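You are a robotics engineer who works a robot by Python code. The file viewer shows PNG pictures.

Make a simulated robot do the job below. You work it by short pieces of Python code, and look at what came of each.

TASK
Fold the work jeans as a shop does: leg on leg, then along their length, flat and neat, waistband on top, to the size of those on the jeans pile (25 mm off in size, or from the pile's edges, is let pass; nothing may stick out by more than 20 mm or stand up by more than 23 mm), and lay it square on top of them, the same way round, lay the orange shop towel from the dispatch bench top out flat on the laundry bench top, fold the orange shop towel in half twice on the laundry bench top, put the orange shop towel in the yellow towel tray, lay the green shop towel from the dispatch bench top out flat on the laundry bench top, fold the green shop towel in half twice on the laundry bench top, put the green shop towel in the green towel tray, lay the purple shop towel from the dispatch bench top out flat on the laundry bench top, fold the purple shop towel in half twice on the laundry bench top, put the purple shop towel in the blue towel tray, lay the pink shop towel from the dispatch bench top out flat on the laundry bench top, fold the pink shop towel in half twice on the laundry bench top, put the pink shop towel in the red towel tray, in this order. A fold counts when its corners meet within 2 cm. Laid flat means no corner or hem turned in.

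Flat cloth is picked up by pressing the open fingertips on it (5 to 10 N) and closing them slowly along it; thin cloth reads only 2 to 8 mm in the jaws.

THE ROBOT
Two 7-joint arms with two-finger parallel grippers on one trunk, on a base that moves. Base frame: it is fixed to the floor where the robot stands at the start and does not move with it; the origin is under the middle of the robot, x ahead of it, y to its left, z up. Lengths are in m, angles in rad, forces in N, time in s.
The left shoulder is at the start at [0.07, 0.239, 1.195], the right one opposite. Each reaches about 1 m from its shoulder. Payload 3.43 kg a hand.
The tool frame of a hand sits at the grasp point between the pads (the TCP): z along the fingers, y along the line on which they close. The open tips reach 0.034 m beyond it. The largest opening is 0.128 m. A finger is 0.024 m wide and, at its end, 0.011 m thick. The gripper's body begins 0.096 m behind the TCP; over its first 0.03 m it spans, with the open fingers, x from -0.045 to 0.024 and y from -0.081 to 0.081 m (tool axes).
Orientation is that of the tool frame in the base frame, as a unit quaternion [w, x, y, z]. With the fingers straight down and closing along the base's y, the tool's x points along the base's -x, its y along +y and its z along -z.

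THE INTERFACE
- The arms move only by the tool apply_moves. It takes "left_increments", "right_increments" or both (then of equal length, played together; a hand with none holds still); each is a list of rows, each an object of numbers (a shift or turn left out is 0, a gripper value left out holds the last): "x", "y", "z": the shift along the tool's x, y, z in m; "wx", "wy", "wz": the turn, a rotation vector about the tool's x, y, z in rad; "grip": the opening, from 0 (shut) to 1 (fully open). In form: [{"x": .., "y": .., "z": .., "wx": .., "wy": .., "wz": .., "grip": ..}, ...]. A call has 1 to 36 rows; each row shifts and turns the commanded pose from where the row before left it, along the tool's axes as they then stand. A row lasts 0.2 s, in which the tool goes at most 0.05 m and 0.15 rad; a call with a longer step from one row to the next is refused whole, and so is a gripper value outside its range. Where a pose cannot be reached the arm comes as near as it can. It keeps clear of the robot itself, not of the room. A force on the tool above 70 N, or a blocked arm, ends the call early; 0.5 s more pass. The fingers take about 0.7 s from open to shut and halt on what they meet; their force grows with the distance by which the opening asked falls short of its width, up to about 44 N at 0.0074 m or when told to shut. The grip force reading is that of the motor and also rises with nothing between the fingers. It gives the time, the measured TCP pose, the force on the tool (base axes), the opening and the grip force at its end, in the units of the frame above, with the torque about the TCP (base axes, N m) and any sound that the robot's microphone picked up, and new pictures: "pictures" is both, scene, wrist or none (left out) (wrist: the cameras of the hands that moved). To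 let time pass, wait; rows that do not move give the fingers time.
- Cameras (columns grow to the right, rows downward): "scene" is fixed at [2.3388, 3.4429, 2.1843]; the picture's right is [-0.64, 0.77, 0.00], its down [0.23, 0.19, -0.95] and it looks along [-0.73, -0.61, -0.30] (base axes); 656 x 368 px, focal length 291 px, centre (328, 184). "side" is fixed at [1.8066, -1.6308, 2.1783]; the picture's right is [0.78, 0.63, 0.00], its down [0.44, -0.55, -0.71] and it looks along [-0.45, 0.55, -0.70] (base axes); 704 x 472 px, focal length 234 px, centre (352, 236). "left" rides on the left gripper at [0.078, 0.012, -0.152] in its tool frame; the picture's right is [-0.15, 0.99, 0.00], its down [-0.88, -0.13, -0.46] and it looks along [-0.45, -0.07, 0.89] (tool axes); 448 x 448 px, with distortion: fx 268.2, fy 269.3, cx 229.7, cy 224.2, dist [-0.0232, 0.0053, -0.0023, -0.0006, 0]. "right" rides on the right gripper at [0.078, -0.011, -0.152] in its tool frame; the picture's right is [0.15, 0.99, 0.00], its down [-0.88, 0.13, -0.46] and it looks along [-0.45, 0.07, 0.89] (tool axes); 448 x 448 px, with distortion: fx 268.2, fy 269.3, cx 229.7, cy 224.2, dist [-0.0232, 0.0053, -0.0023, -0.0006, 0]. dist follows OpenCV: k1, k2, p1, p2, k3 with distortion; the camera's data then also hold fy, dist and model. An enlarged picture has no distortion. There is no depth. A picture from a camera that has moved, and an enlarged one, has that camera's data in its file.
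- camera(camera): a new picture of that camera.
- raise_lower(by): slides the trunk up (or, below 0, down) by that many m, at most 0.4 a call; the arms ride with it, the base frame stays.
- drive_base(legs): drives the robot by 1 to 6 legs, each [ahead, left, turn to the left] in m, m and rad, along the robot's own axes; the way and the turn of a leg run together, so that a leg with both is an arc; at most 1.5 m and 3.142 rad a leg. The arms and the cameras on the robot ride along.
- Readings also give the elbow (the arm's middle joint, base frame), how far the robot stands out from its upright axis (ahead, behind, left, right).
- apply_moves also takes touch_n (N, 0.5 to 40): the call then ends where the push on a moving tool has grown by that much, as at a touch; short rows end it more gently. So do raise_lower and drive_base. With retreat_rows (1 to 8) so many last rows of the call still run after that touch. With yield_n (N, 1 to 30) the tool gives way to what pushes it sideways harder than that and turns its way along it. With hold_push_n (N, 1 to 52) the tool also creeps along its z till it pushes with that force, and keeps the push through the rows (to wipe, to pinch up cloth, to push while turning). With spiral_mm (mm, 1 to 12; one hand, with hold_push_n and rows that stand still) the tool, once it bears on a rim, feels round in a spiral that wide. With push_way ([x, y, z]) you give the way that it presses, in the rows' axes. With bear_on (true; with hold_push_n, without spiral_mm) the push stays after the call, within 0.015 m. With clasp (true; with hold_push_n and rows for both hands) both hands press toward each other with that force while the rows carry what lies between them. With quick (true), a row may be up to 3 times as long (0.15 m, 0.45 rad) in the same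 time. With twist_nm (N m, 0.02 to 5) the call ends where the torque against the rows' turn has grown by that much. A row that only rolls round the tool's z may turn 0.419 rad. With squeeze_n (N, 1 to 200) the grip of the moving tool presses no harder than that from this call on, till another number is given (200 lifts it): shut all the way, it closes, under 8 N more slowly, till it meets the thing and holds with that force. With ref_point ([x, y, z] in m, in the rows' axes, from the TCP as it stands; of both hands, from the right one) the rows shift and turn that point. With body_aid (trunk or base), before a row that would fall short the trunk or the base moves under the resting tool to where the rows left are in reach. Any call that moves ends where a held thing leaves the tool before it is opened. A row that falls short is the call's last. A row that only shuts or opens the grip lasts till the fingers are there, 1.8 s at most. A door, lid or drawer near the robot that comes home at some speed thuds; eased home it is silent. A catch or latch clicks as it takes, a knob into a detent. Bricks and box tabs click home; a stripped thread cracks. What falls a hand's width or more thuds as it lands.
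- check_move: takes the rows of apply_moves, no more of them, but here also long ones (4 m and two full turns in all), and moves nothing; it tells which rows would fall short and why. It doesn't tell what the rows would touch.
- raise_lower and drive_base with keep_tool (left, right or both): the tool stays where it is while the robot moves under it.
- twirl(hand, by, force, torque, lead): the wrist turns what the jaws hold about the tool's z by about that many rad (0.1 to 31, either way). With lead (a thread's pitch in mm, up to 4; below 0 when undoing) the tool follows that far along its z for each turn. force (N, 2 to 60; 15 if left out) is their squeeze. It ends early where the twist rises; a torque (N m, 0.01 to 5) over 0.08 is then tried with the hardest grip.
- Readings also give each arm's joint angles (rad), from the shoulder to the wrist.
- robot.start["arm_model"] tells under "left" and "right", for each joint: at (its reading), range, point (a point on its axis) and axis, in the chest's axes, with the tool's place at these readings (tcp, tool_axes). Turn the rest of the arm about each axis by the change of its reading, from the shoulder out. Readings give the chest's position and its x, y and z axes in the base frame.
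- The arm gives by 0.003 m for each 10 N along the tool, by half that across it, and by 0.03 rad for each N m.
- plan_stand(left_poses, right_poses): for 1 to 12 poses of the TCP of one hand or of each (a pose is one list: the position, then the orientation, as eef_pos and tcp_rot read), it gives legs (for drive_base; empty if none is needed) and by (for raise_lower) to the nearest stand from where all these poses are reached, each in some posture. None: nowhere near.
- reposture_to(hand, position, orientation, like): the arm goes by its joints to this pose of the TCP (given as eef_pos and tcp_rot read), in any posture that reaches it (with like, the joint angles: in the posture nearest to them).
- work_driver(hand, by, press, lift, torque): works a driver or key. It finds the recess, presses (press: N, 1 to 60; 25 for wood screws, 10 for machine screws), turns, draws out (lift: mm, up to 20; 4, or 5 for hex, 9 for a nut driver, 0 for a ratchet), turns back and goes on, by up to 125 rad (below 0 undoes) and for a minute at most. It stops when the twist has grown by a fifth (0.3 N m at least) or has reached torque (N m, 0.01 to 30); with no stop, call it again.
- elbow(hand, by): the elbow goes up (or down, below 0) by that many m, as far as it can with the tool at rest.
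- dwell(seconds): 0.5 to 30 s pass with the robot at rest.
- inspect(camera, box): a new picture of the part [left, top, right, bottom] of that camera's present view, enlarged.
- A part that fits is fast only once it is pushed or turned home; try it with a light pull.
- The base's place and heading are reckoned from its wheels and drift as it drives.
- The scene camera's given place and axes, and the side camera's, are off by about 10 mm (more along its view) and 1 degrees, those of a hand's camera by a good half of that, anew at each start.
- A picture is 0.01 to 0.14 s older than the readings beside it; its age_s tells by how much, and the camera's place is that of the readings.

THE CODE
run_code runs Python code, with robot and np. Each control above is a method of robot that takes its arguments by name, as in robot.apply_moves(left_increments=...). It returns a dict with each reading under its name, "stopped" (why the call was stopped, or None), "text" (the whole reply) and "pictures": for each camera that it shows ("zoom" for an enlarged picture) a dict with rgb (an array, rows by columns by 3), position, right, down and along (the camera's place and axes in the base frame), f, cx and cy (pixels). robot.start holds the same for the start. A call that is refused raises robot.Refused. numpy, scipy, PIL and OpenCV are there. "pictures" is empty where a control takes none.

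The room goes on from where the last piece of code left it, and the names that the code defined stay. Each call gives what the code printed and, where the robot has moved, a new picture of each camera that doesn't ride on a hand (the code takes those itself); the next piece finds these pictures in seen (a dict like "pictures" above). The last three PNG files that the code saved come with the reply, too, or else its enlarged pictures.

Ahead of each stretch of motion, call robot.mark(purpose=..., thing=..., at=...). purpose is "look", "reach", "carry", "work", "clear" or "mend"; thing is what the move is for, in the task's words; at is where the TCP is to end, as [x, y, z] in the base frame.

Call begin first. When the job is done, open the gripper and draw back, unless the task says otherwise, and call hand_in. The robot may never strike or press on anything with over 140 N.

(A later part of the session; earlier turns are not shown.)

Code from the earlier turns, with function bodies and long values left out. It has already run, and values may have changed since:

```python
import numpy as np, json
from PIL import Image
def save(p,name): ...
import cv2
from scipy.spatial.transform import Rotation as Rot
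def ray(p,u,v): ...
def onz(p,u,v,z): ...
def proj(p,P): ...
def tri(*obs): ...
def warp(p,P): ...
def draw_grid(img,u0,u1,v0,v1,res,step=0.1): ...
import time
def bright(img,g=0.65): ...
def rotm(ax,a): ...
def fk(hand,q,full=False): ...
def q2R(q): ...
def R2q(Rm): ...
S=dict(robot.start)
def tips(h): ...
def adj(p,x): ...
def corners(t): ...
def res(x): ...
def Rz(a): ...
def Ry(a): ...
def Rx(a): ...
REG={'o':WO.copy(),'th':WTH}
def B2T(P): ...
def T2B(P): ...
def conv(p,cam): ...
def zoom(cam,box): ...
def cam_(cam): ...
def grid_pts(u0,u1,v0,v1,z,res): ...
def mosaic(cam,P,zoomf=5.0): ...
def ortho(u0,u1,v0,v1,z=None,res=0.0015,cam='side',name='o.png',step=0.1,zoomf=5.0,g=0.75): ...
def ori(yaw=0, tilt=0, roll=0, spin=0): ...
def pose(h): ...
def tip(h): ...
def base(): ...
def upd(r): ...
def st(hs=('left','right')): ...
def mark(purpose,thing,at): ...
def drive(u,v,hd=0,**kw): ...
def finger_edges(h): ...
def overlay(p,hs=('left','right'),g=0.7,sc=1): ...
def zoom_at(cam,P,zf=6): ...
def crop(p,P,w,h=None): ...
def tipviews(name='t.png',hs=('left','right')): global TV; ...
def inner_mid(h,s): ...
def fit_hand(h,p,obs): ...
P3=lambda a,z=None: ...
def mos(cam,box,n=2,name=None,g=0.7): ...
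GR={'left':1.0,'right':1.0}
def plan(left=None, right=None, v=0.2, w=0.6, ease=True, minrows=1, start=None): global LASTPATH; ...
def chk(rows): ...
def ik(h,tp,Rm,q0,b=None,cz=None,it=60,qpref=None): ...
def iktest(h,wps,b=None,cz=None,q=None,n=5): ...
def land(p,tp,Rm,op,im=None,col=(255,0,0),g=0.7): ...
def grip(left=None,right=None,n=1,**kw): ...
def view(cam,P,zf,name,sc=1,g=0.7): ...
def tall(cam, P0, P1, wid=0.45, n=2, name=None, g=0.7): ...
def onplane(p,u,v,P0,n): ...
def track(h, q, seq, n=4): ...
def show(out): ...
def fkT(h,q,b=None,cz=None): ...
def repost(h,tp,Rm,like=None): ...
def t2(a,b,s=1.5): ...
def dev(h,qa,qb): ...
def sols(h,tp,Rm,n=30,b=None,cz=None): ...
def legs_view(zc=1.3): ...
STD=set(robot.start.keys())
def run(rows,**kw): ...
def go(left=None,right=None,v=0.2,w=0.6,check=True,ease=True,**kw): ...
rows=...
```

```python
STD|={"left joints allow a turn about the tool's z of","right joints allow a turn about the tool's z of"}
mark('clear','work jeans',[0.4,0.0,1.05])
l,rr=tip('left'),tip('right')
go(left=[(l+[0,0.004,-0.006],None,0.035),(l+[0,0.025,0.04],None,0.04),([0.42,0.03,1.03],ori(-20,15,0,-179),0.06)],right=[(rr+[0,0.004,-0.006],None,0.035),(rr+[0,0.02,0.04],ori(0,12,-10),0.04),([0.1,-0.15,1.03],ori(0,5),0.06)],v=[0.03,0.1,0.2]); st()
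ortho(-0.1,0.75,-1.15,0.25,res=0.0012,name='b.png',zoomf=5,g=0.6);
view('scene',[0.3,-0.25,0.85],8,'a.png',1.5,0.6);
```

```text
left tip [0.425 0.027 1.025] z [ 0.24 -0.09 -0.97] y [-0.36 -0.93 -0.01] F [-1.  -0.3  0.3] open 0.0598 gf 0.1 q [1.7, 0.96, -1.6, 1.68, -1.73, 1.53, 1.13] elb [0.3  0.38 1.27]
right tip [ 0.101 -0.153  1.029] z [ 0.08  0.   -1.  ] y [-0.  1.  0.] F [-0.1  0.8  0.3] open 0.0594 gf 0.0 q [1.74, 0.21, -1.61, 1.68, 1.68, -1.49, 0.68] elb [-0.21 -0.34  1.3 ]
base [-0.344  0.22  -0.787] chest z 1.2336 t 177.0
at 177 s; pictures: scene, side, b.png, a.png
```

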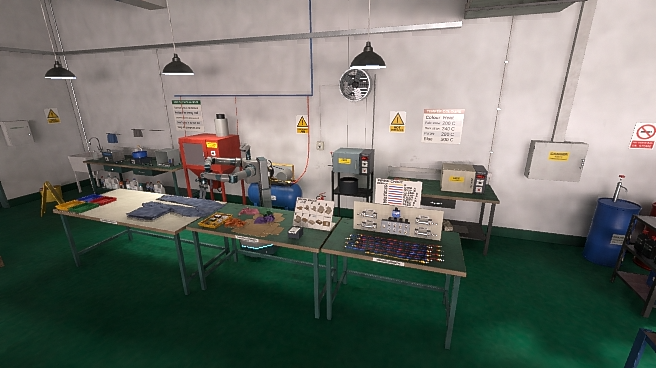

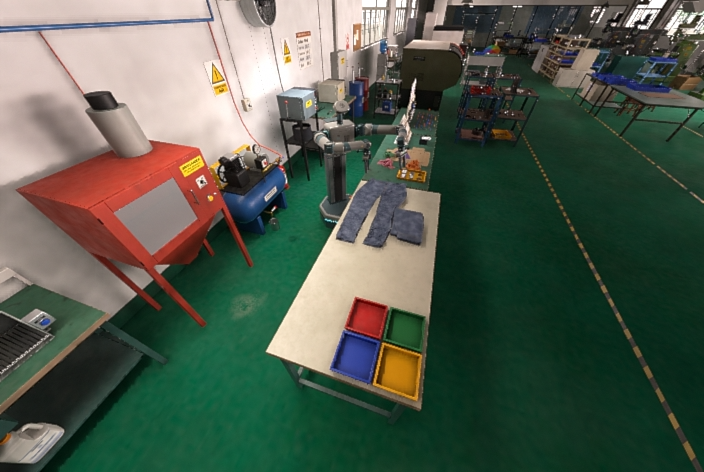

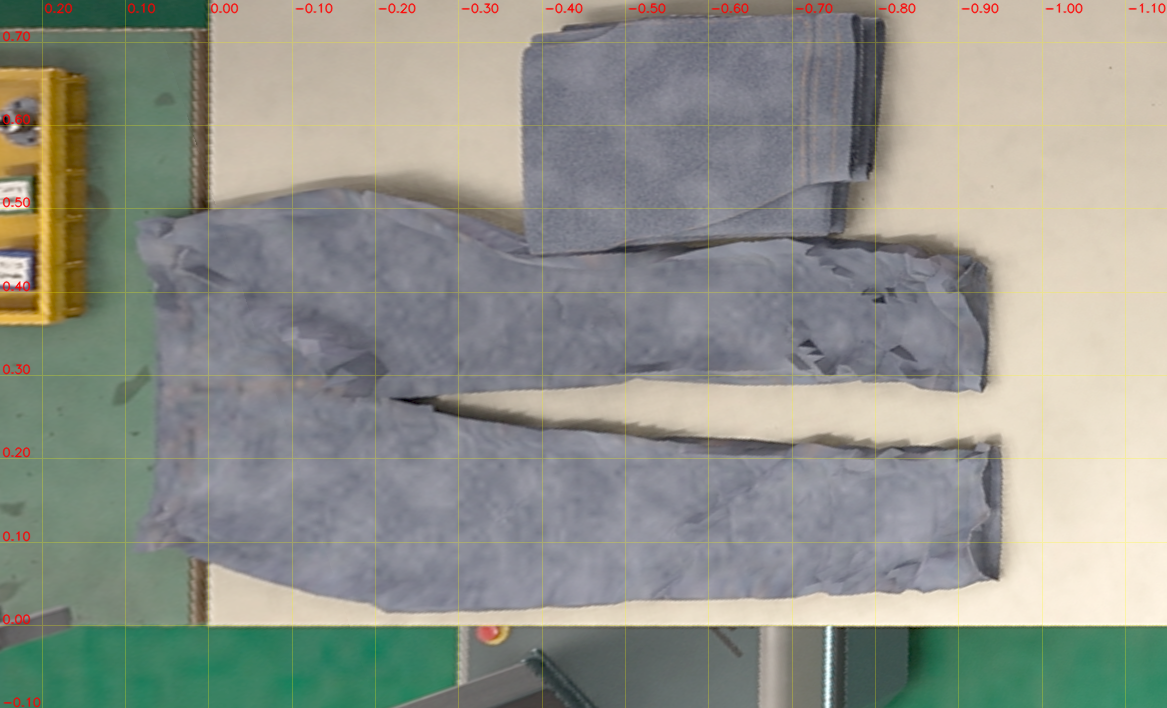

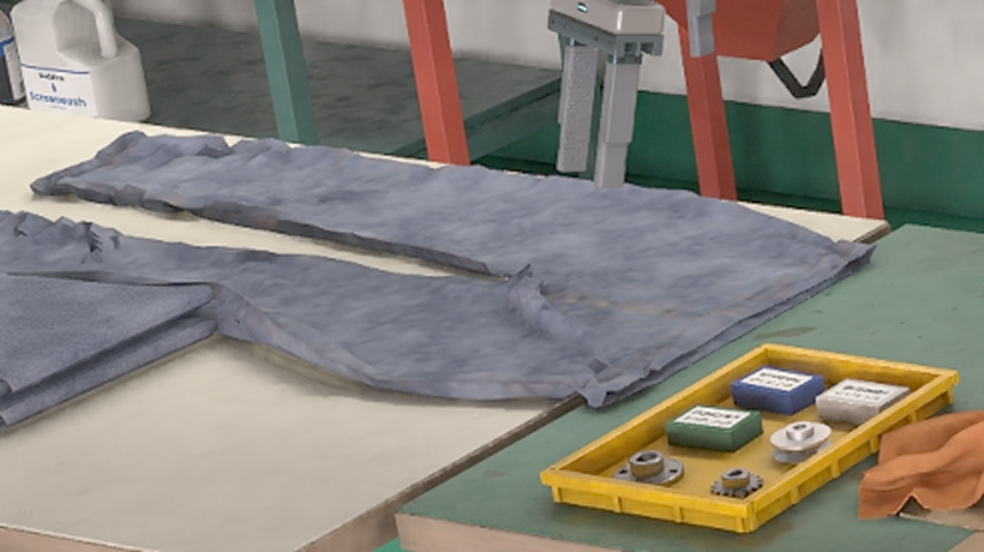

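```python
mark('reach','work jeans',[0.47,-0.06,1.0])
r=drive(-0.295,-0.47,0); st()
b2=base()
for cz in (1.233,1.15):
    print(cz)
    show(track('left',S['left_joint angles'],[(tip('left'),pose('left')[1],b2,cz),([0.48,-0.07,0.92],ori(90),b2,cz),([0.48,-0.07,0.82],ori(90),b2,cz),([0.29,-0.07,1.05],ori(90),b2,cz),([0.06,-0.07,0.84],ori(90),b2,cz)]))
    show(track('right',S['right_joint angles'],[(tip('right'),pose('right')[1],b2,cz),([0.42,-0.89,0.92],ori(90),b2,cz),([0.42,-0.89,0.82],ori(90),b2,cz),([0.29,-0.89,1.05],ori(90),b2,cz),([0.06,-0.91,0.84],ori(90),b2,cz)]))
tipviews()
```

```text
left tip [ 0.379 -0.061  1.026] z [ 0.23  0.11 -0.97] y [ 0.41 -0.91 -0.  ] F [ 0.4 -0.3  0.1] open 0.0598 gf 0.1 q [1.7, 0.97, -1.6, 1.68, -1.73, 1.53, 1.13] elb [0.04 0.11 1.27]
right tip [ 0.278 -0.417  1.028] z [ 0.06  0.05 -1.  ] y [-0.71  0.7  -0.  ] F [-0.3 -0.1  0.1] open 0.0594 gf 0.1 q [1.74, 0.21, -1.61, 1.68, 1.67, -1.49, 0.68] elb [ 0.19 -0.77  1.3 ]
base [-0.297 -0.472  0.007] chest z 1.2327 t 181.1
1.233
   [ 1.69  0.96 -1.61  1.67 -1.73  1.52  1.13] err 0.000 0.00 margin 0.48 elb [0.04 0.1  1.27]
   [ 1.54  0.58 -1.65  0.83 -1.53  1.48 -1.33] err 0.000 0.00 margin 0.53 elb [ 0.14 -0.02  1.22]
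   [ 1.4   0.53 -1.66  0.72 -1.54  1.35 -1.38] err 0.000 0.00 margin 0.56 elb [ 0.15 -0.04  1.16]
   [ 1.8   1.03 -1.67  1.74 -1.43  1.65 -0.87] err 0.000 0.00 margin 0.35 elb [0.01 0.12 1.29]
   [ 1.39  1.41 -1.81  2.39 -1.91  1.31 -0.55] err 0.000 0.00 margin 0.12 elb [-0.14  0.19  1.21]
   [ 1.73  0.21 -1.61  1.68  1.68 -1.49  0.68] err 0.000 0.00 margin 0.52 elb [ 0.19 -0.76  1.3 ]
   [ 1.56  0.8  -1.69  1.2   1.62 -1.45 -1.17] err 0.000 0.00 margin 0.53 elb [ 0.09 -0.99  1.23]
   [ 1.41  0.76 -1.7   1.12  1.57 -1.31 -1.2 ] err 0.000 0.00 margin 0.59 elb [ 0.1  -0.98  1.18]
   [ 1.8   1.07 -1.66  1.72  1.7  -1.66 -0.91] err 0.000 0.00 margin 0.34 elb [ 0.   -1.07  1.28]
   [ 1.37  1.52 -1.8   2.34  1.26 -1.28 -0.7 ] err 0.000 0.00 margin 0.18 elb [-0.17 -1.13  1.22]
1.15
   [ 1.87  0.93 -1.66  1.62 -1.61  1.6   1.09] err 0.000 0.00 margin 0.40 elb [0.04 0.1  1.23]
   [ 1.66  0.58 -1.68  0.83 -1.47  1.58 -1.33] err 0.000 0.00 margin 0.42 elb [ 0.14 -0.02  1.18]
   [ 1.53  0.57 -1.7   0.82 -1.49  1.44 -1.33] err 0.000 0.00 margin 0.46 elb [ 0.14 -0.02  1.13]
   [ 2.01  0.98 -1.76  1.66 -1.31  1.73 -0.9 ] err 0.000 0.00 margin 0.28 elb [0.01 0.11 1.26]
   [ 1.68  1.46 -1.84  2.45 -1.68  1.46 -0.58] err 0.000 0.00 margin 0.06 elb [-0.15  0.19  1.15]
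   [ 1.85  0.2  -1.56  1.61  1.8  -1.56  0.64] err 0.000 0.00 margin 0.44 elb [ 0.18 -0.76  1.27]
   [ 1.68  0.8  -1.67  1.2   1.65 -1.58 -1.17] err 0.000 0.00 margin 0.42 elb [ 0.09 -0.99  1.18]
   [ 1.54  0.79 -1.7   1.19  1.61 -1.43 -1.17] err 0.000 0.00 margin 0.47 elb [ 0.1  -0.99  1.14]
   [ 2.    1.03 -1.73  1.65  1.81 -1.76 -0.94] err 0.000 0.00 margin 0.25 elb [ 0.   -1.06  1.25]
   [ 1.67  1.57 -1.82  2.39  1.47 -1.47 -0.73] err 0.000 0.00 margin 0.12 elb [-0.19 -1.14  1.15]
at 181 s; pictures: scene, side, t.png
```

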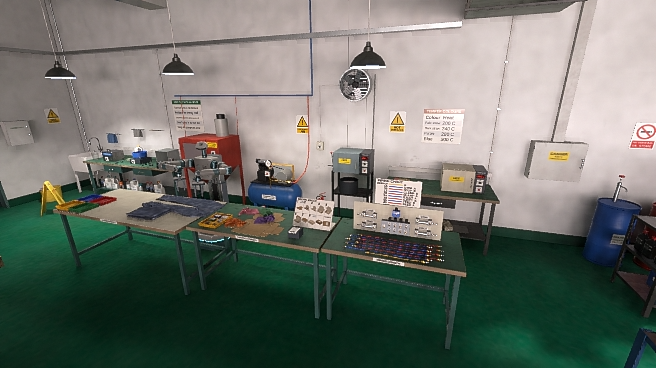

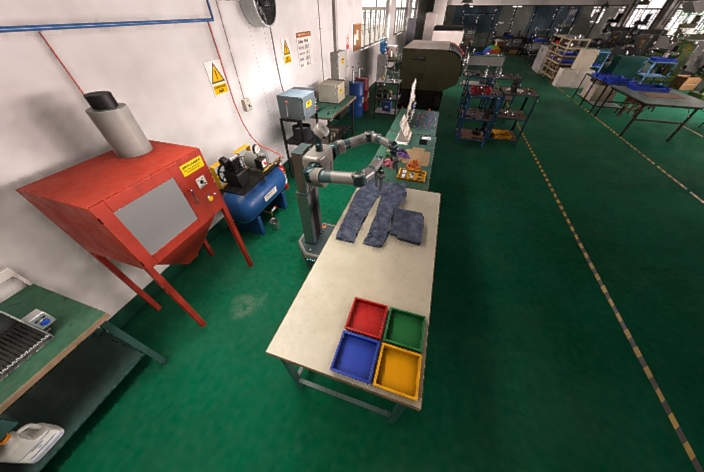

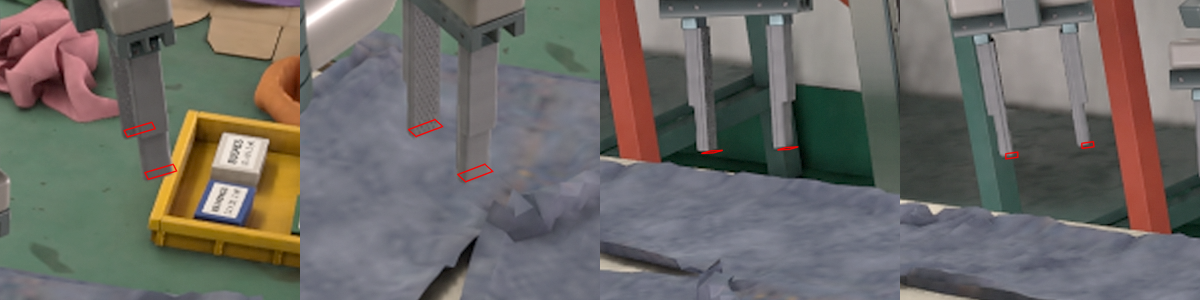

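```python
def shift_reg(du,dv,dth=0):
    # the robot is really du,dv further than reckoned
    REG['o']=REG['o']-Rz(REG['th'])@np.array([du,dv,0])
shift_reg(-0.0025,-0.005)
mark('reach','work jeans',[0.49,-0.08,0.96])
go(left=[([0.49,-0.08,0.93],ori(90),0.075)],right=[([0.42,-0.895,0.94],ori(90),0.075)],v=0.22,w=0.7); st()
A=ortho(0.36,0.60,-0.22,0.12,z=0.828,res=0.0005,cam='left',name=None,zoomf=2.2,step=0.05,g=0.6)
B=ortho(0.28,0.52,-1.02,-0.68,z=0.835,res=0.0005,cam='right',name=None,zoomf=2.2,step=0.05,g=0.6)
Image.fromarray(np.hstack([A,B])).save('a.png')
HL=cam_('left'); HR=mos('right',[90,40,380,330],2,'b.png',0.6)
```

```text
left tip [ 0.49  -0.081  0.933] z [-0. -0. -1.] y [-1.  0.  0.] F [ 0.  -0.2 -0.4] open 0.0743 gf 0.1 q [1.54, 0.55, -1.61, 0.76, -1.55, 1.52, -1.36] elb [ 0.15 -0.05  1.22]
right tip [ 0.422 -0.896  0.939] z [-0.  0. -1.] y [-1.  0.  0.] F [-1.2  0.8  0.2] open 0.074 gf 0.0 q [1.58, 0.79, -1.65, 1.19, 1.6, -1.5, -1.17] elb [ 0.09 -1.    1.24]
base [-0.299 -0.477  0.006] chest z 1.2339 t 185.8
at 186 s; pictures: scene, side, a.png, b.png
```

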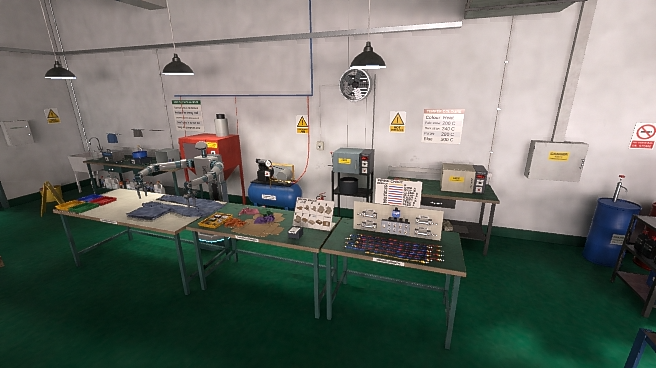

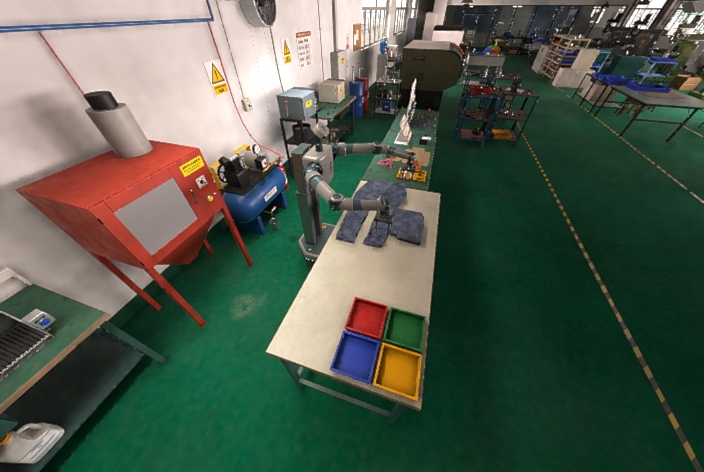

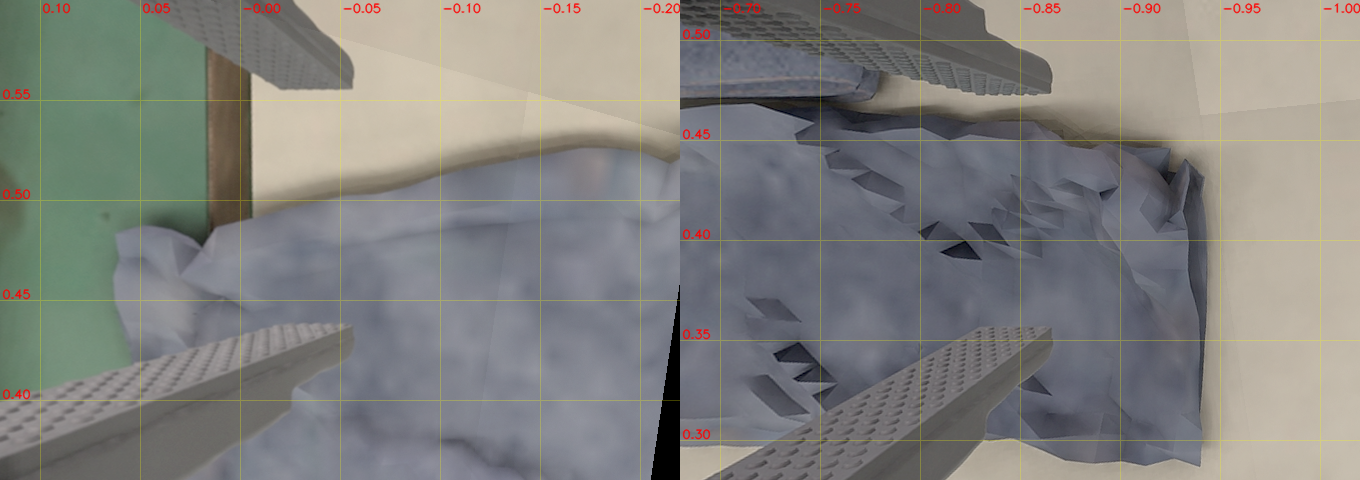

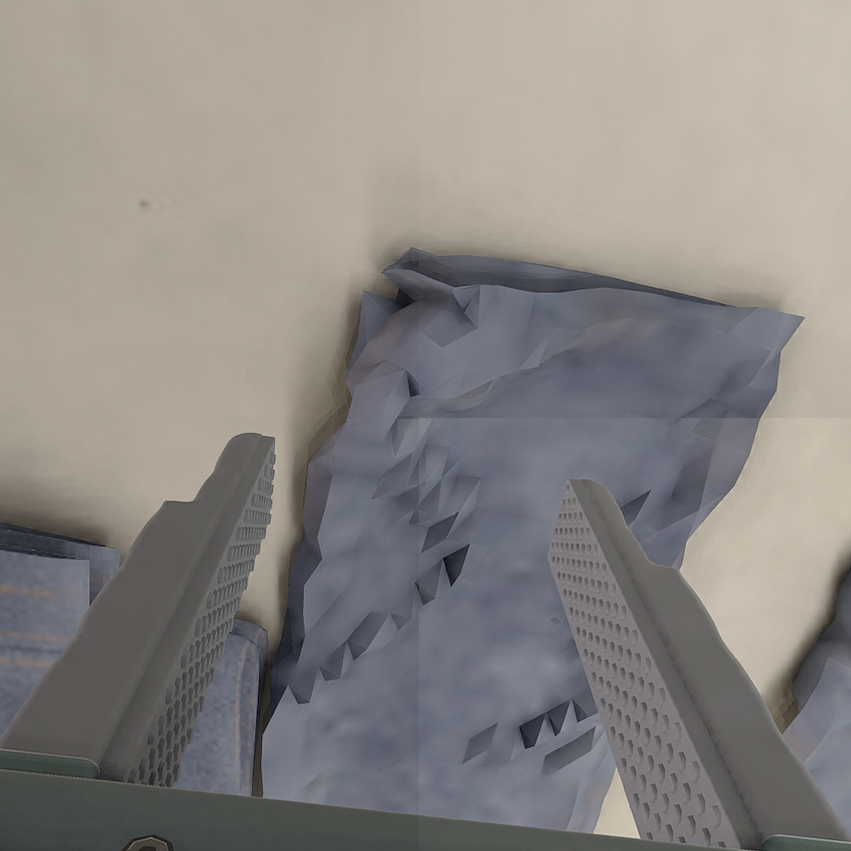

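```python
def pinch(hs,n_wait=4,n_close=6,force=6,shift=None):
    rows={}
    for h in hs:
        g=np.linspace(GR[h],0,n_close+1)[1:]; sy=(shift or {}).get(h,0.0012)/n_close
        rows[h]=[dict() for _ in range(n_wait)]+[dict(grip=float(max(x,0)),y=float(sy)) for x in g]+[dict(),dict()]
    return run(rows,hold_push_n=force)
mark('reach','work jeans',[0.5,-0.075,0.855])
go(left=[([0.5,-0.075,0.87],None,0.046),([0.5,-0.075,0.828],)],right=[([0.44,-0.905,0.875],None,0.046),([0.44,-0.905,0.83],)],v=[0.15,0.08]); st()
t0=time.time(); r=pinch(['left','right']); st(); print(time.time()-t0)
def hands(name='a.png',hs=('left','right'),box=[150,120,310,280],g=0.55,sc=1):
    global HV; HV={h:zoom(h,box) for h in hs}
    im=np.hstack([bright(HV[h]['rgb'],g) for h in hs])
    if sc!=1: im=cv2.resize(im,None,fx=sc,fy=sc,interpolation=cv2.INTER_CUBIC)
    Image.fromarray(im).save(name)
hands()
```

```text
left tip [ 0.5   -0.073  0.828] z [-0.  0. -1.] y [-1.  0.  0.] F [-0.9 -0.4 -0.1] open 0.0461 gf 0.1 q [1.4, 0.44, -1.61, 0.51, -1.56, 1.37, -1.5] elb [ 0.16 -0.08  1.17]
right tip [ 0.439 -0.907  0.832] z [-0.  0. -1.] y [-1.  0.  0.] F [ 0.3 -0.7  0.5] open 0.0455 gf 0.0 q [1.43, 0.72, -1.69, 1.01, 1.59, -1.33, -1.27] elb [ 0.11 -0.97  1.18]
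base [-0.299 -0.477  0.006] chest z 1.2352 t 188.8
  >> left_mean force [0.24, -0.33, 6.18]
  >> right_mean force [-0.65, -0.53, 5.81]
left tip [ 0.498 -0.073  0.823] z [ 0.  0. -1.] y [-1. -0.  0.] F [ 0.6 -0.5  6. ] open 0.0029 gf 44.1 q [1.39, 0.42, -1.6, 0.48, -1.55, 1.37, -1.52] elb [ 0.16 -0.09  1.16]
right tip [ 0.438 -0.906  0.824] z [-0.  0. -1.] y [-1.  0.  0.] F [-0.8 -0.4  5.3] open 0.0078 gf 5.7 q [1.41, 0.71, -1.67, 1.0, 1.58, -1.32, -1.27] elb [ 0.11 -0.97  1.18]
base [-0.299 -0.477  0.006] chest z 1.2359 t 201.8
179.77002358436584
at 202 s; pictures: scene, side, a.png
```

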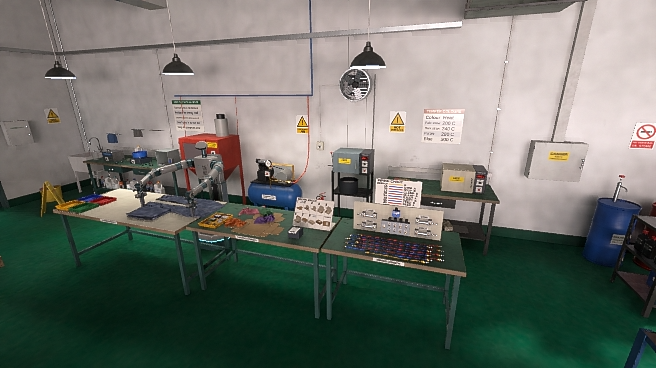

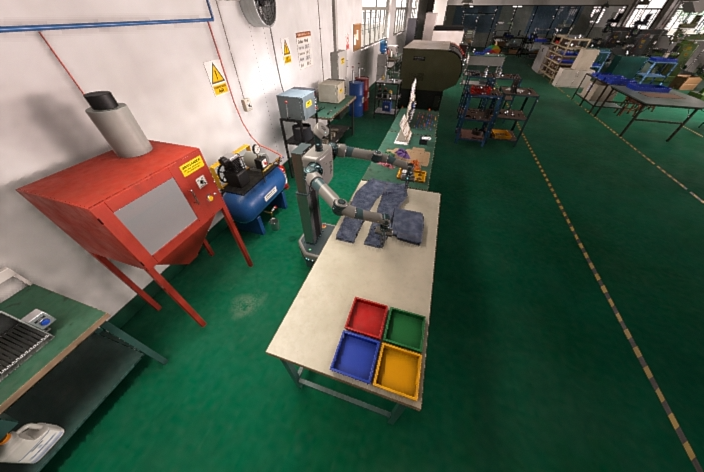

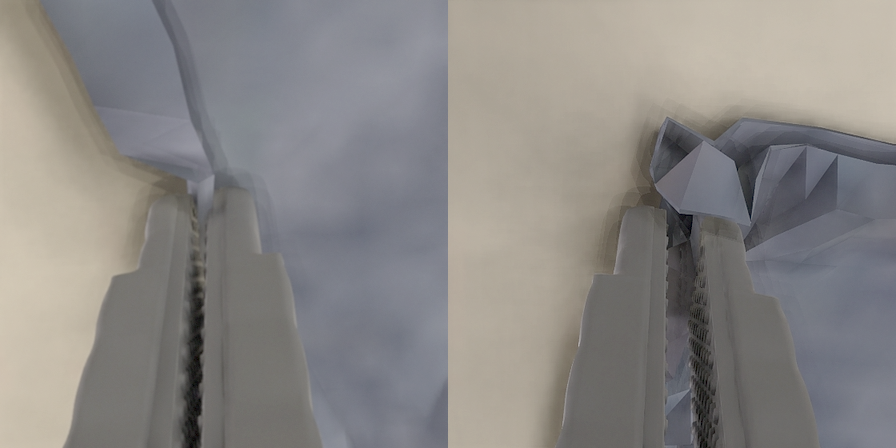

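```python
STD|={'left_mean force','right_mean force'}
mark('work','work jeans',[0.39,-0.073,1.03])
go(left=[([0.492,-0.073,0.85],),([0.465,-0.073,0.92],),([0.39,-0.073,0.995],)],right=[([0.438,-0.908,0.85],),([0.42,-0.914,0.93],),([0.35,-0.918,1.015],)],v=[0.06,0.15,0.15]); st()
def two(P,zs=3.0,zc=5.5,name='a.png',sc=1.3):
    p=zoom_at('side',P,zs); q_=zoom_at('scene',P,zc); pad=np.zeros((472,656,3),np.uint8); pad[:368]=bright(q_['rgb'],0.6)
    Image.fromarray(cv2.resize(np.hstack([bright(p['rgb'],0.55)[:,120:590],pad]),None,fx=sc,fy=sc,interpolation=cv2.INTER_CUBIC)).save(name)
two([0.3,-0.5,0.9],3.6,5.5)
```

```text
left tip [ 0.388 -0.073  0.992] z [-0. -0. -1.] y [-1. -0.  0.] F [ 0.2 -2.2 -1.9] open 0.0029 gf 43.8 q [1.63, 0.84, -1.58, 1.36, -1.54, 1.61, -1.06] elb [0.07 0.06 1.25]
right tip [ 0.349 -0.915  1.012] z [-0.    0.01 -1.  ] y [-1.  0.  0.] F [-0.   2.2 -0.6] open 0.003 gf 34.9 q [1.7, 0.98, -1.62, 1.49, 1.64, -1.63, -1.06] elb [ 0.04 -1.05  1.26]
base [-0.299 -0.477  0.006] chest z 1.2314 t 204.3
at 205 s; pictures: scene, side, a.png
```

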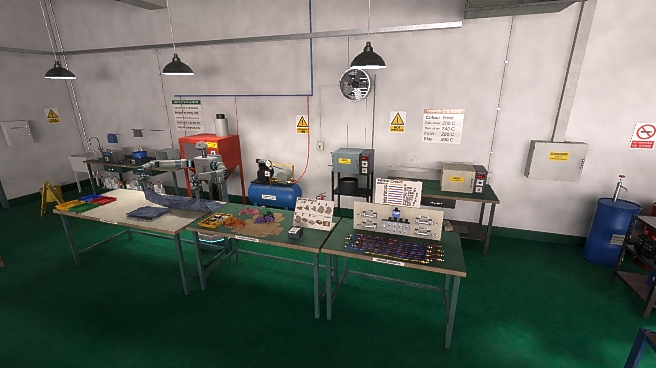

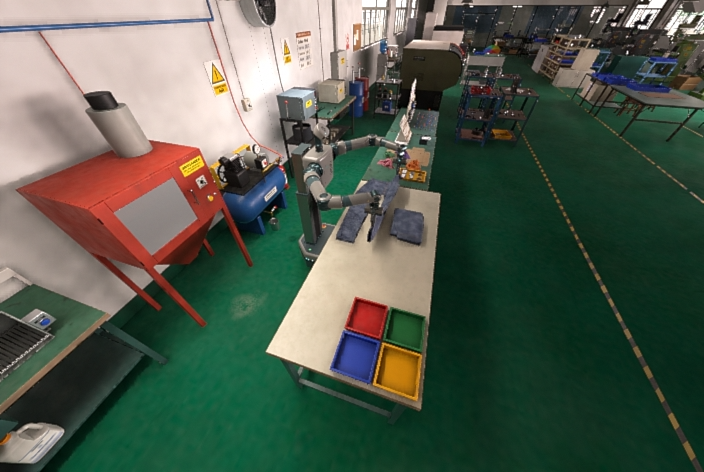

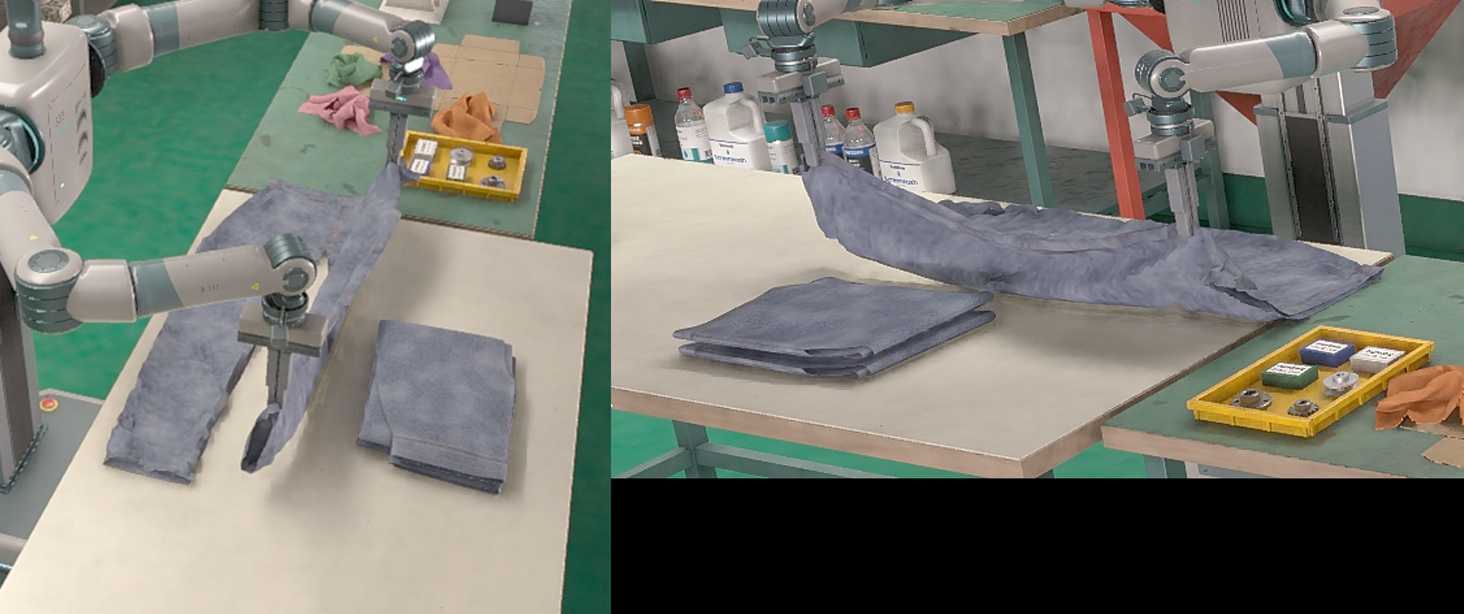

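```python
go(left=[([0.33,-0.071,1.025],),([0.283,-0.07,1.03],)],right=[([0.29,-0.928,1.03],),([0.24,-0.934,1.025],)],v=0.12); st()
two([0.3,-0.5,0.9],3.6,5.5)
```

```text
left tip [ 0.284 -0.072  1.031] z [-0.   -0.01 -1.  ] y [-1. -0.  0.] F [-0.1 -4.  -2.2] open 0.0029 gf 43.7 q [1.69, 1.06, -1.56, 1.76, -1.49, 1.67, -0.87] elb [-0.    0.12  1.26]
right tip [ 0.243 -0.933  1.024] z [-0.    0.01 -1.  ] y [-1. -0.  0.] F [ 0.2  3.1 -1.3] open 0.003 gf 35.1 q [1.73, 1.22, -1.61, 1.84, 1.66, -1.66, -0.94] elb [-0.05 -1.11  1.26]
base [-0.299 -0.477  0.006] chest z 1.2371 t 209.0
at 209 s; pictures: scene, side, a.png
```

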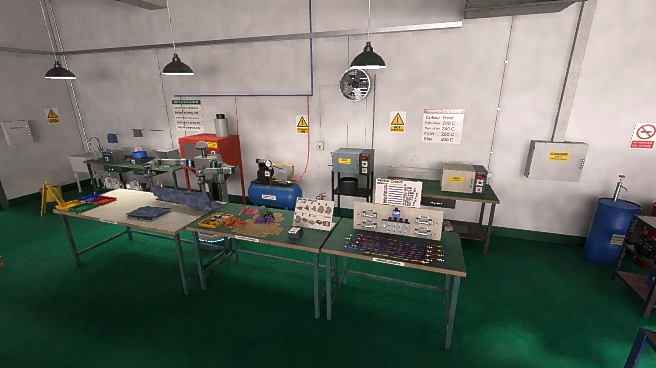

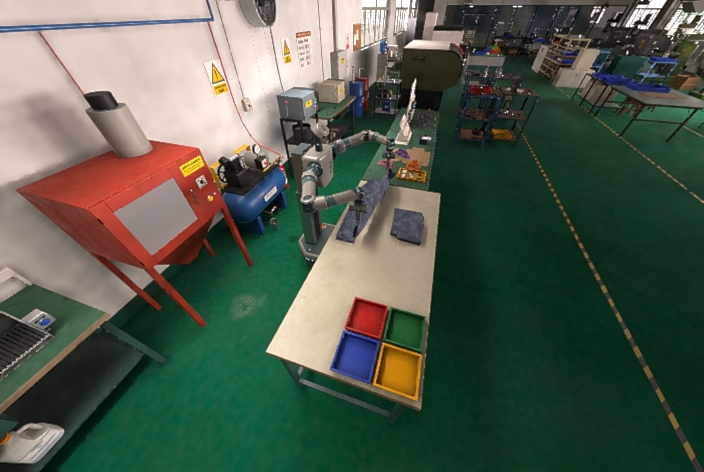

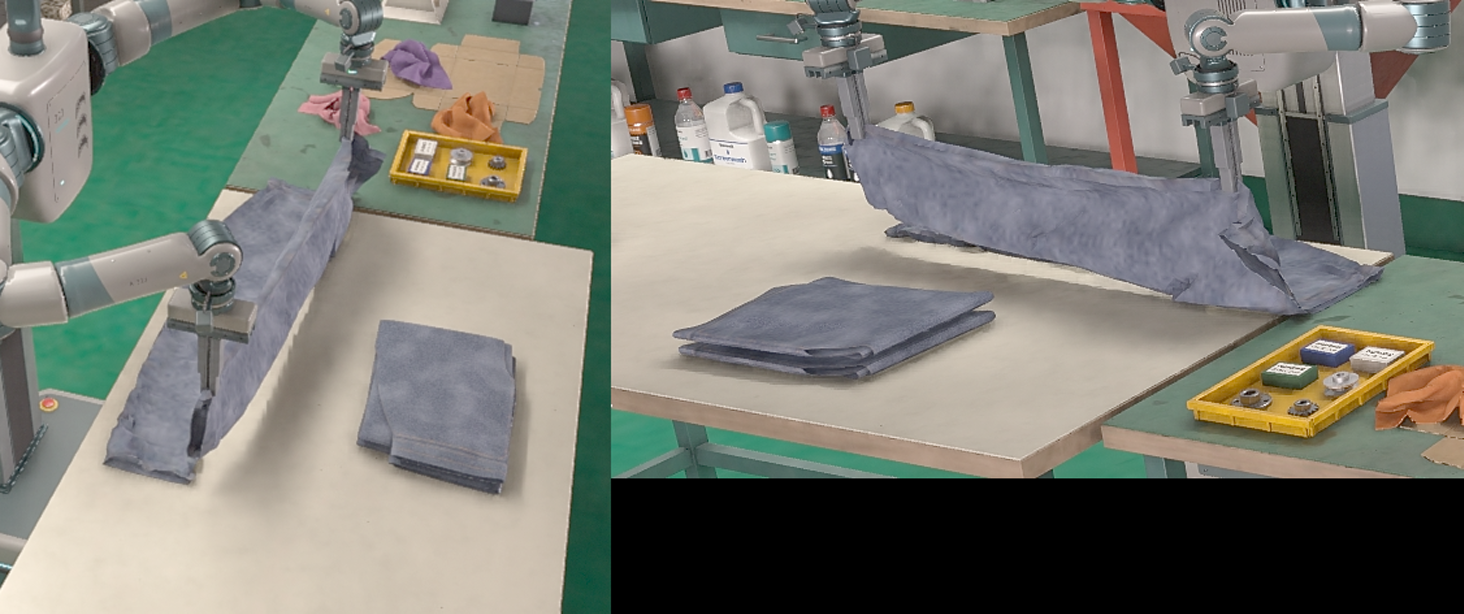

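```python
mark('work','work jeans',[0.068,-0.072,0.885])
go(left=[([0.235,-0.07,1.02],),([0.185,-0.07,1.0],),([0.115,-0.071,0.945],),([0.075,-0.072,0.885],),([0.066,-0.073,0.852],)],
   right=[([0.21,-0.945,0.985],),([0.16,-0.942,0.968],),([0.10,-0.936,0.925],),([0.072,-0.93,0.88],),([0.066,-0.925,0.856],)],v=0.12); st()
ortho(-0.05,0.45,-1.05,0.15,z=0.835,res=0.001,name='b.png',zoomf=5,g=0.6);
view('scene',[0.2,-0.45,0.85],7,'a.png',1.5,0.6);
```

```text
left tip [ 0.068 -0.07   0.849] z [-0. -0. -1.] y [-1.  0.  0.] F [-0.5 -1.   0.7] open 0.0029 gf 44.4 q [1.4, 1.42, -1.78, 2.36, -1.87, 1.32, -0.59] elb [-0.14  0.18  1.21]
right tip [ 0.065 -0.931  0.856] z [-0.  0. -1.] y [-1.  0.  0.] F [ 0.1 -0.7 -0.4] open 0.003 gf 34.8 q [1.39, 1.53, -1.75, 2.31, 1.32, -1.31, -0.76] elb [-0.18 -1.14  1.22]
base [-0.299 -0.477  0.006] chest z 1.235 t 213.9
at 214 s; pictures: scene, side, b.png, a.png
```

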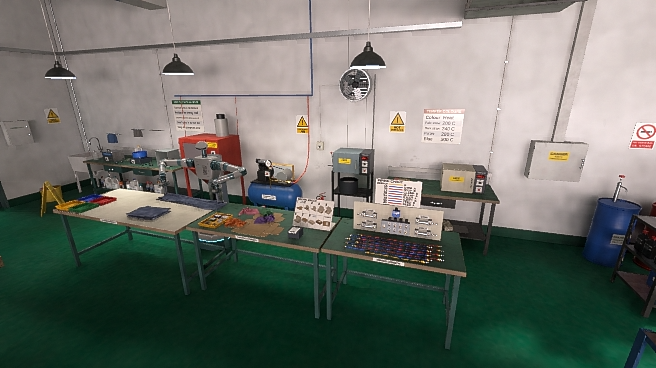

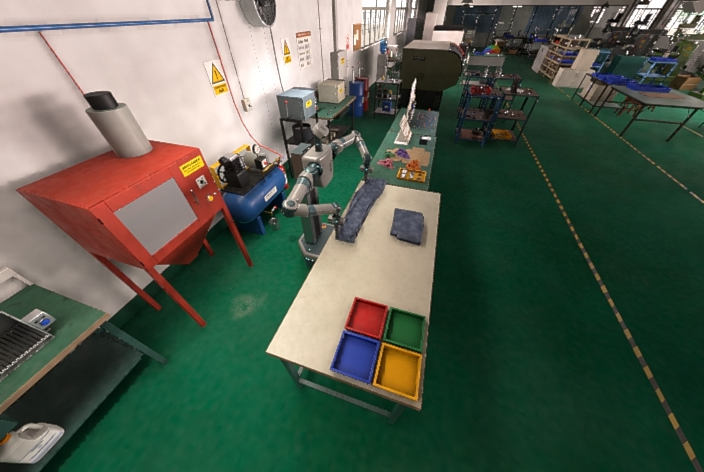

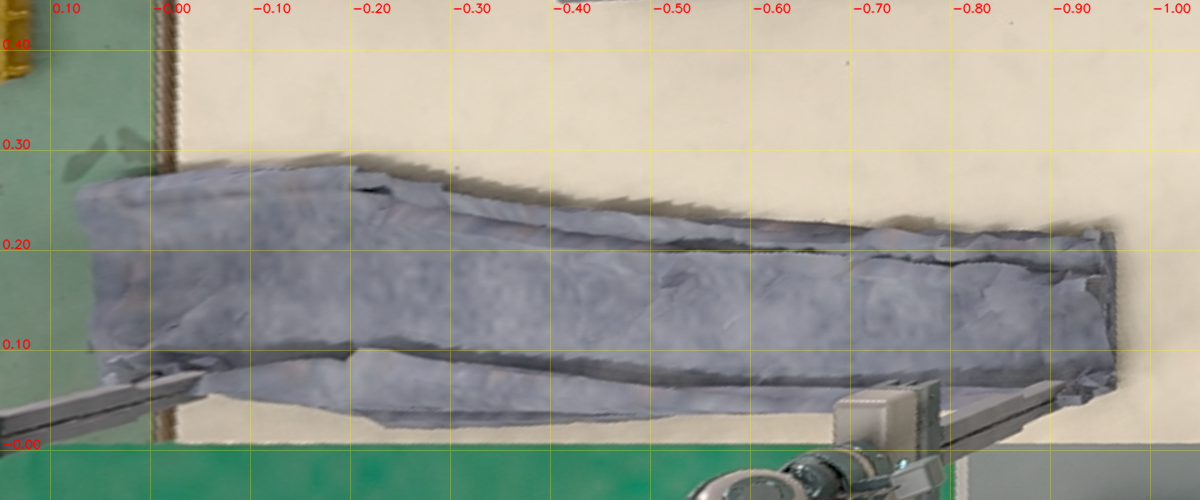

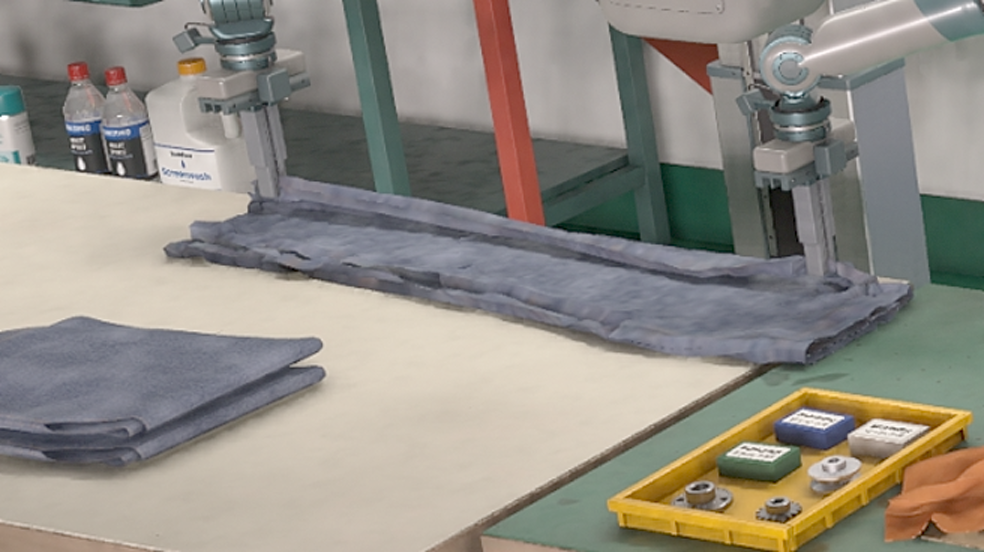

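```python
mark('mend','work jeans',[0.2,-0.072,1.0])
WL=[([0.11,-0.072,0.915],ori(90,0,-25)),([0.2,-0.07,0.985],ori(90,0,-55))]; WR=[([0.115,-0.935,0.915],ori(90,0,-25)),([0.21,-0.94,0.975],ori(90,0,-55))]
print(np.round(ori(90,0,-55)[:,2],2))
go(left=WL,right=WR,v=0.12,w=0.5); st()
two([0.2,-0.5,0.9],4.2,6.5)
```

```text
[ 0.82 -0.   -0.57]
Traceback (most recent call last):
  File "code65", line 5, in <module>
    go(left=WL,right=WR,v=0.12,w=0.5); st()
    ~~^^^^^^^^^^^^^^^^^^^^^^^^^^^^^^^
  File "code55", line 26, in go
    if not c.startswith('every'): raise RuntimeError(c)
                                  ^^^^^^^^^^^^^^^^^^^^^
RuntimeError: left hand would fall short: row 4, 5, 6, 7 (row 4: joint 4 at its end (1 is at the shoulder); short by 0.007 m and 0.052 rad; the last pose is in reach with the trunk moved by 0.1 m; with body_aid the robot looks for a place from which the rows are in reach)
at 214 s; pictures: scene, side
```

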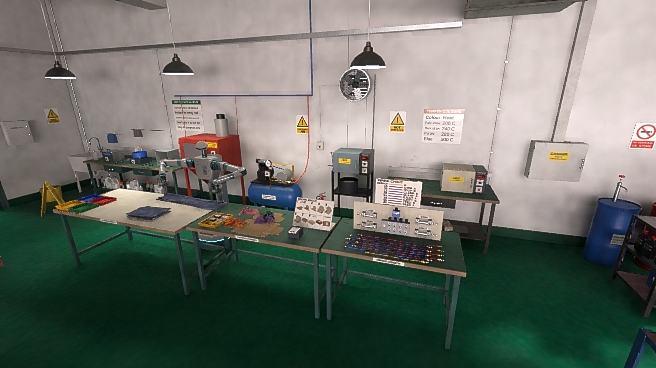

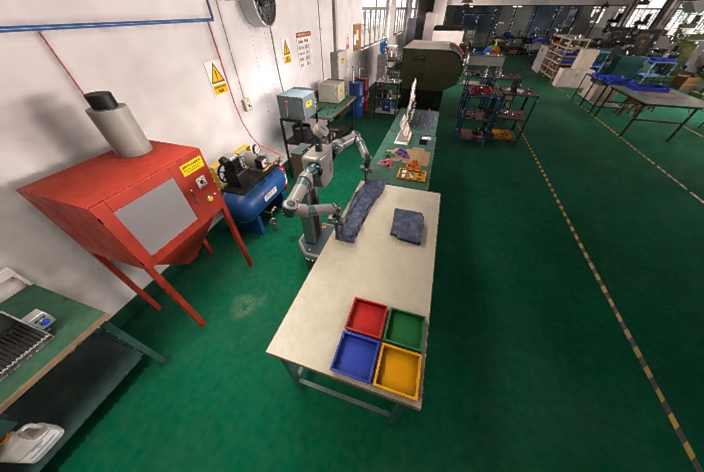

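```python
upd(robot.raise_lower(by=0.15,keep_tool='both')); 
go(left=WL,right=WR,v=0.12,w=0.5); st()
two([0.2,-0.5,0.9],4.2,6.5)
```

```text
left tip [ 0.199 -0.074  0.986] z [ 0.82 -0.01 -0.58] y [-0.58  0.   -0.82] F [-0.1 -3.8 -1.6] open 0.0029 gf 44.1 q [-0.39, 0.57, 0.21, 2.36, -2.74, 1.02, -1.27] elb [-0.34 -0.    1.04]
right tip [ 0.208 -0.94   0.977] z [ 0.82  0.01 -0.57] y [-0.57 -0.   -0.82] F [-0.2  4.8 -1.1] open 0.003 gf 34.7 q [1.07, 1.51, -1.95, 2.24, -0.41, -0.77, 0.32] elb [-0.19 -1.14  1.34]
base [-0.299 -0.477  0.006] chest z 1.3839 t 223.6
at 224 s; pictures: scene, side, a.png
```

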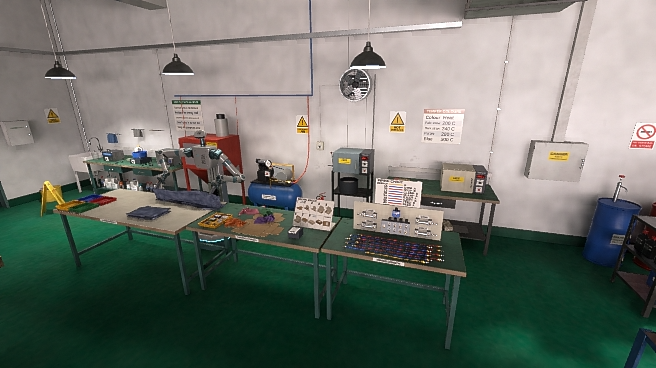

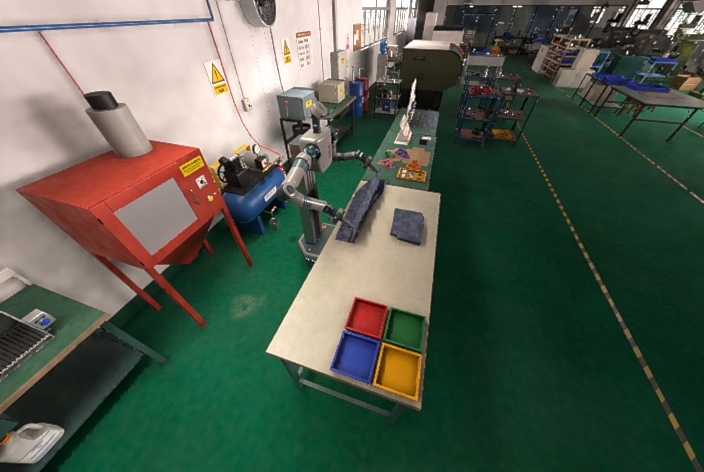

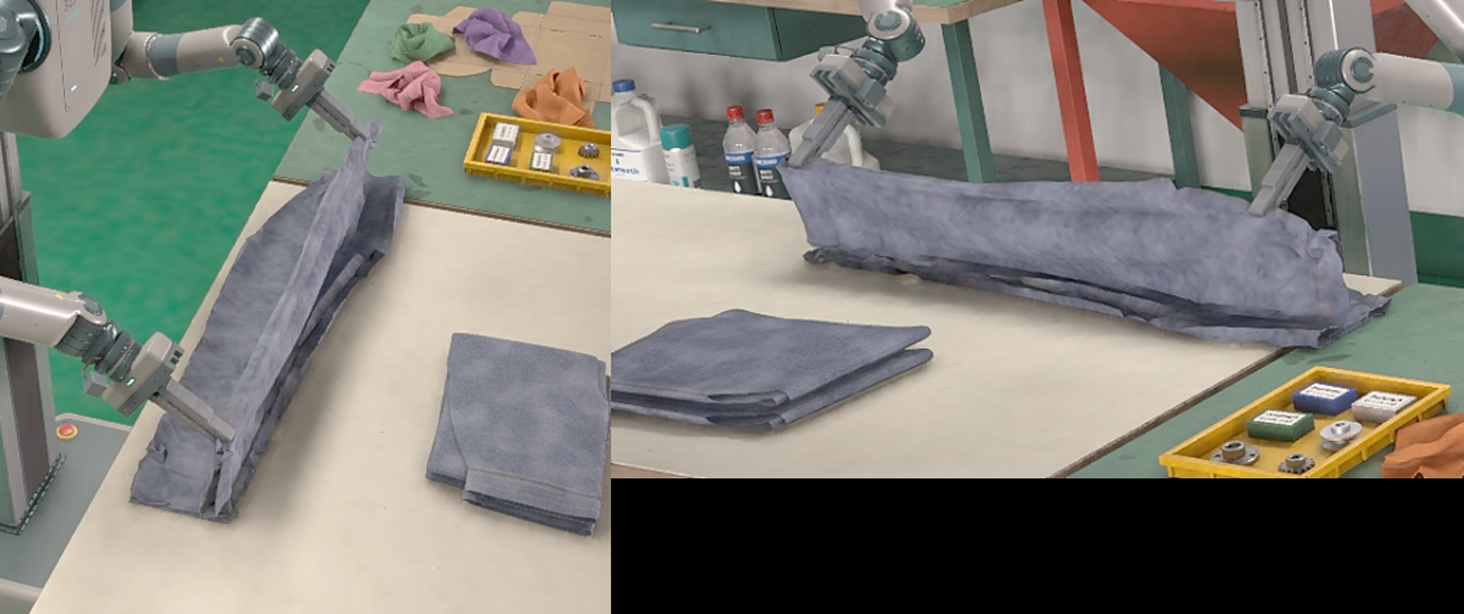

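```python
mark('work','work jeans',[0.06,-0.072,0.875])
Rr=ori(90,0,-55)
go(left=[([0.262,-0.071,1.03],Rr),([0.24,-0.071,1.015],Rr),([0.19,-0.071,0.985],Rr),([0.125,-0.072,0.925],Rr),([0.095,-0.072,0.875],Rr),([0.088,-0.073,0.85],Rr)],
   right=[([0.245,-0.94,1.01],Rr),([0.222,-0.94,0.972],Rr),([0.175,-0.938,0.952],Rr),([0.122,-0.935,0.912],Rr),([0.096,-0.932,0.876],Rr),([0.09,-0.93,0.858],Rr)],v=0.12,w=0.5); st()
ortho(-0.05,0.35,-1.05,0.15,z=0.835,res=0.001,name='b.png',zoomf=5,g=0.6);
view('scene',[0.2,-0.45,0.85],7,'a.png',1.5,0.6);
```

```text
left tip [ 0.088 -0.072  0.852] z [ 0.82  0.   -0.57] y [-0.57  0.   -0.82] F [-1.3 -0.7 -0.1] open 0.0029 gf 44.0 q [-0.68, 0.26, 0.31, 2.16, -2.6, 0.59, -1.76] elb [-0.47 -0.12  1.04]
right tip [ 0.091 -0.931  0.858] z [ 0.82 -0.01 -0.57] y [-0.57  0.   -0.82] F [-0.1  1.5 -0.2] open 0.003 gf 34.6 q [0.77, 1.35, -2.16, 2.12, -0.9, -1.09, 0.72] elb [-0.16 -1.13  1.29]
base [-0.299 -0.477  0.006] chest z 1.385 t 228.7
at 229 s; pictures: scene, side, b.png, a.png
```

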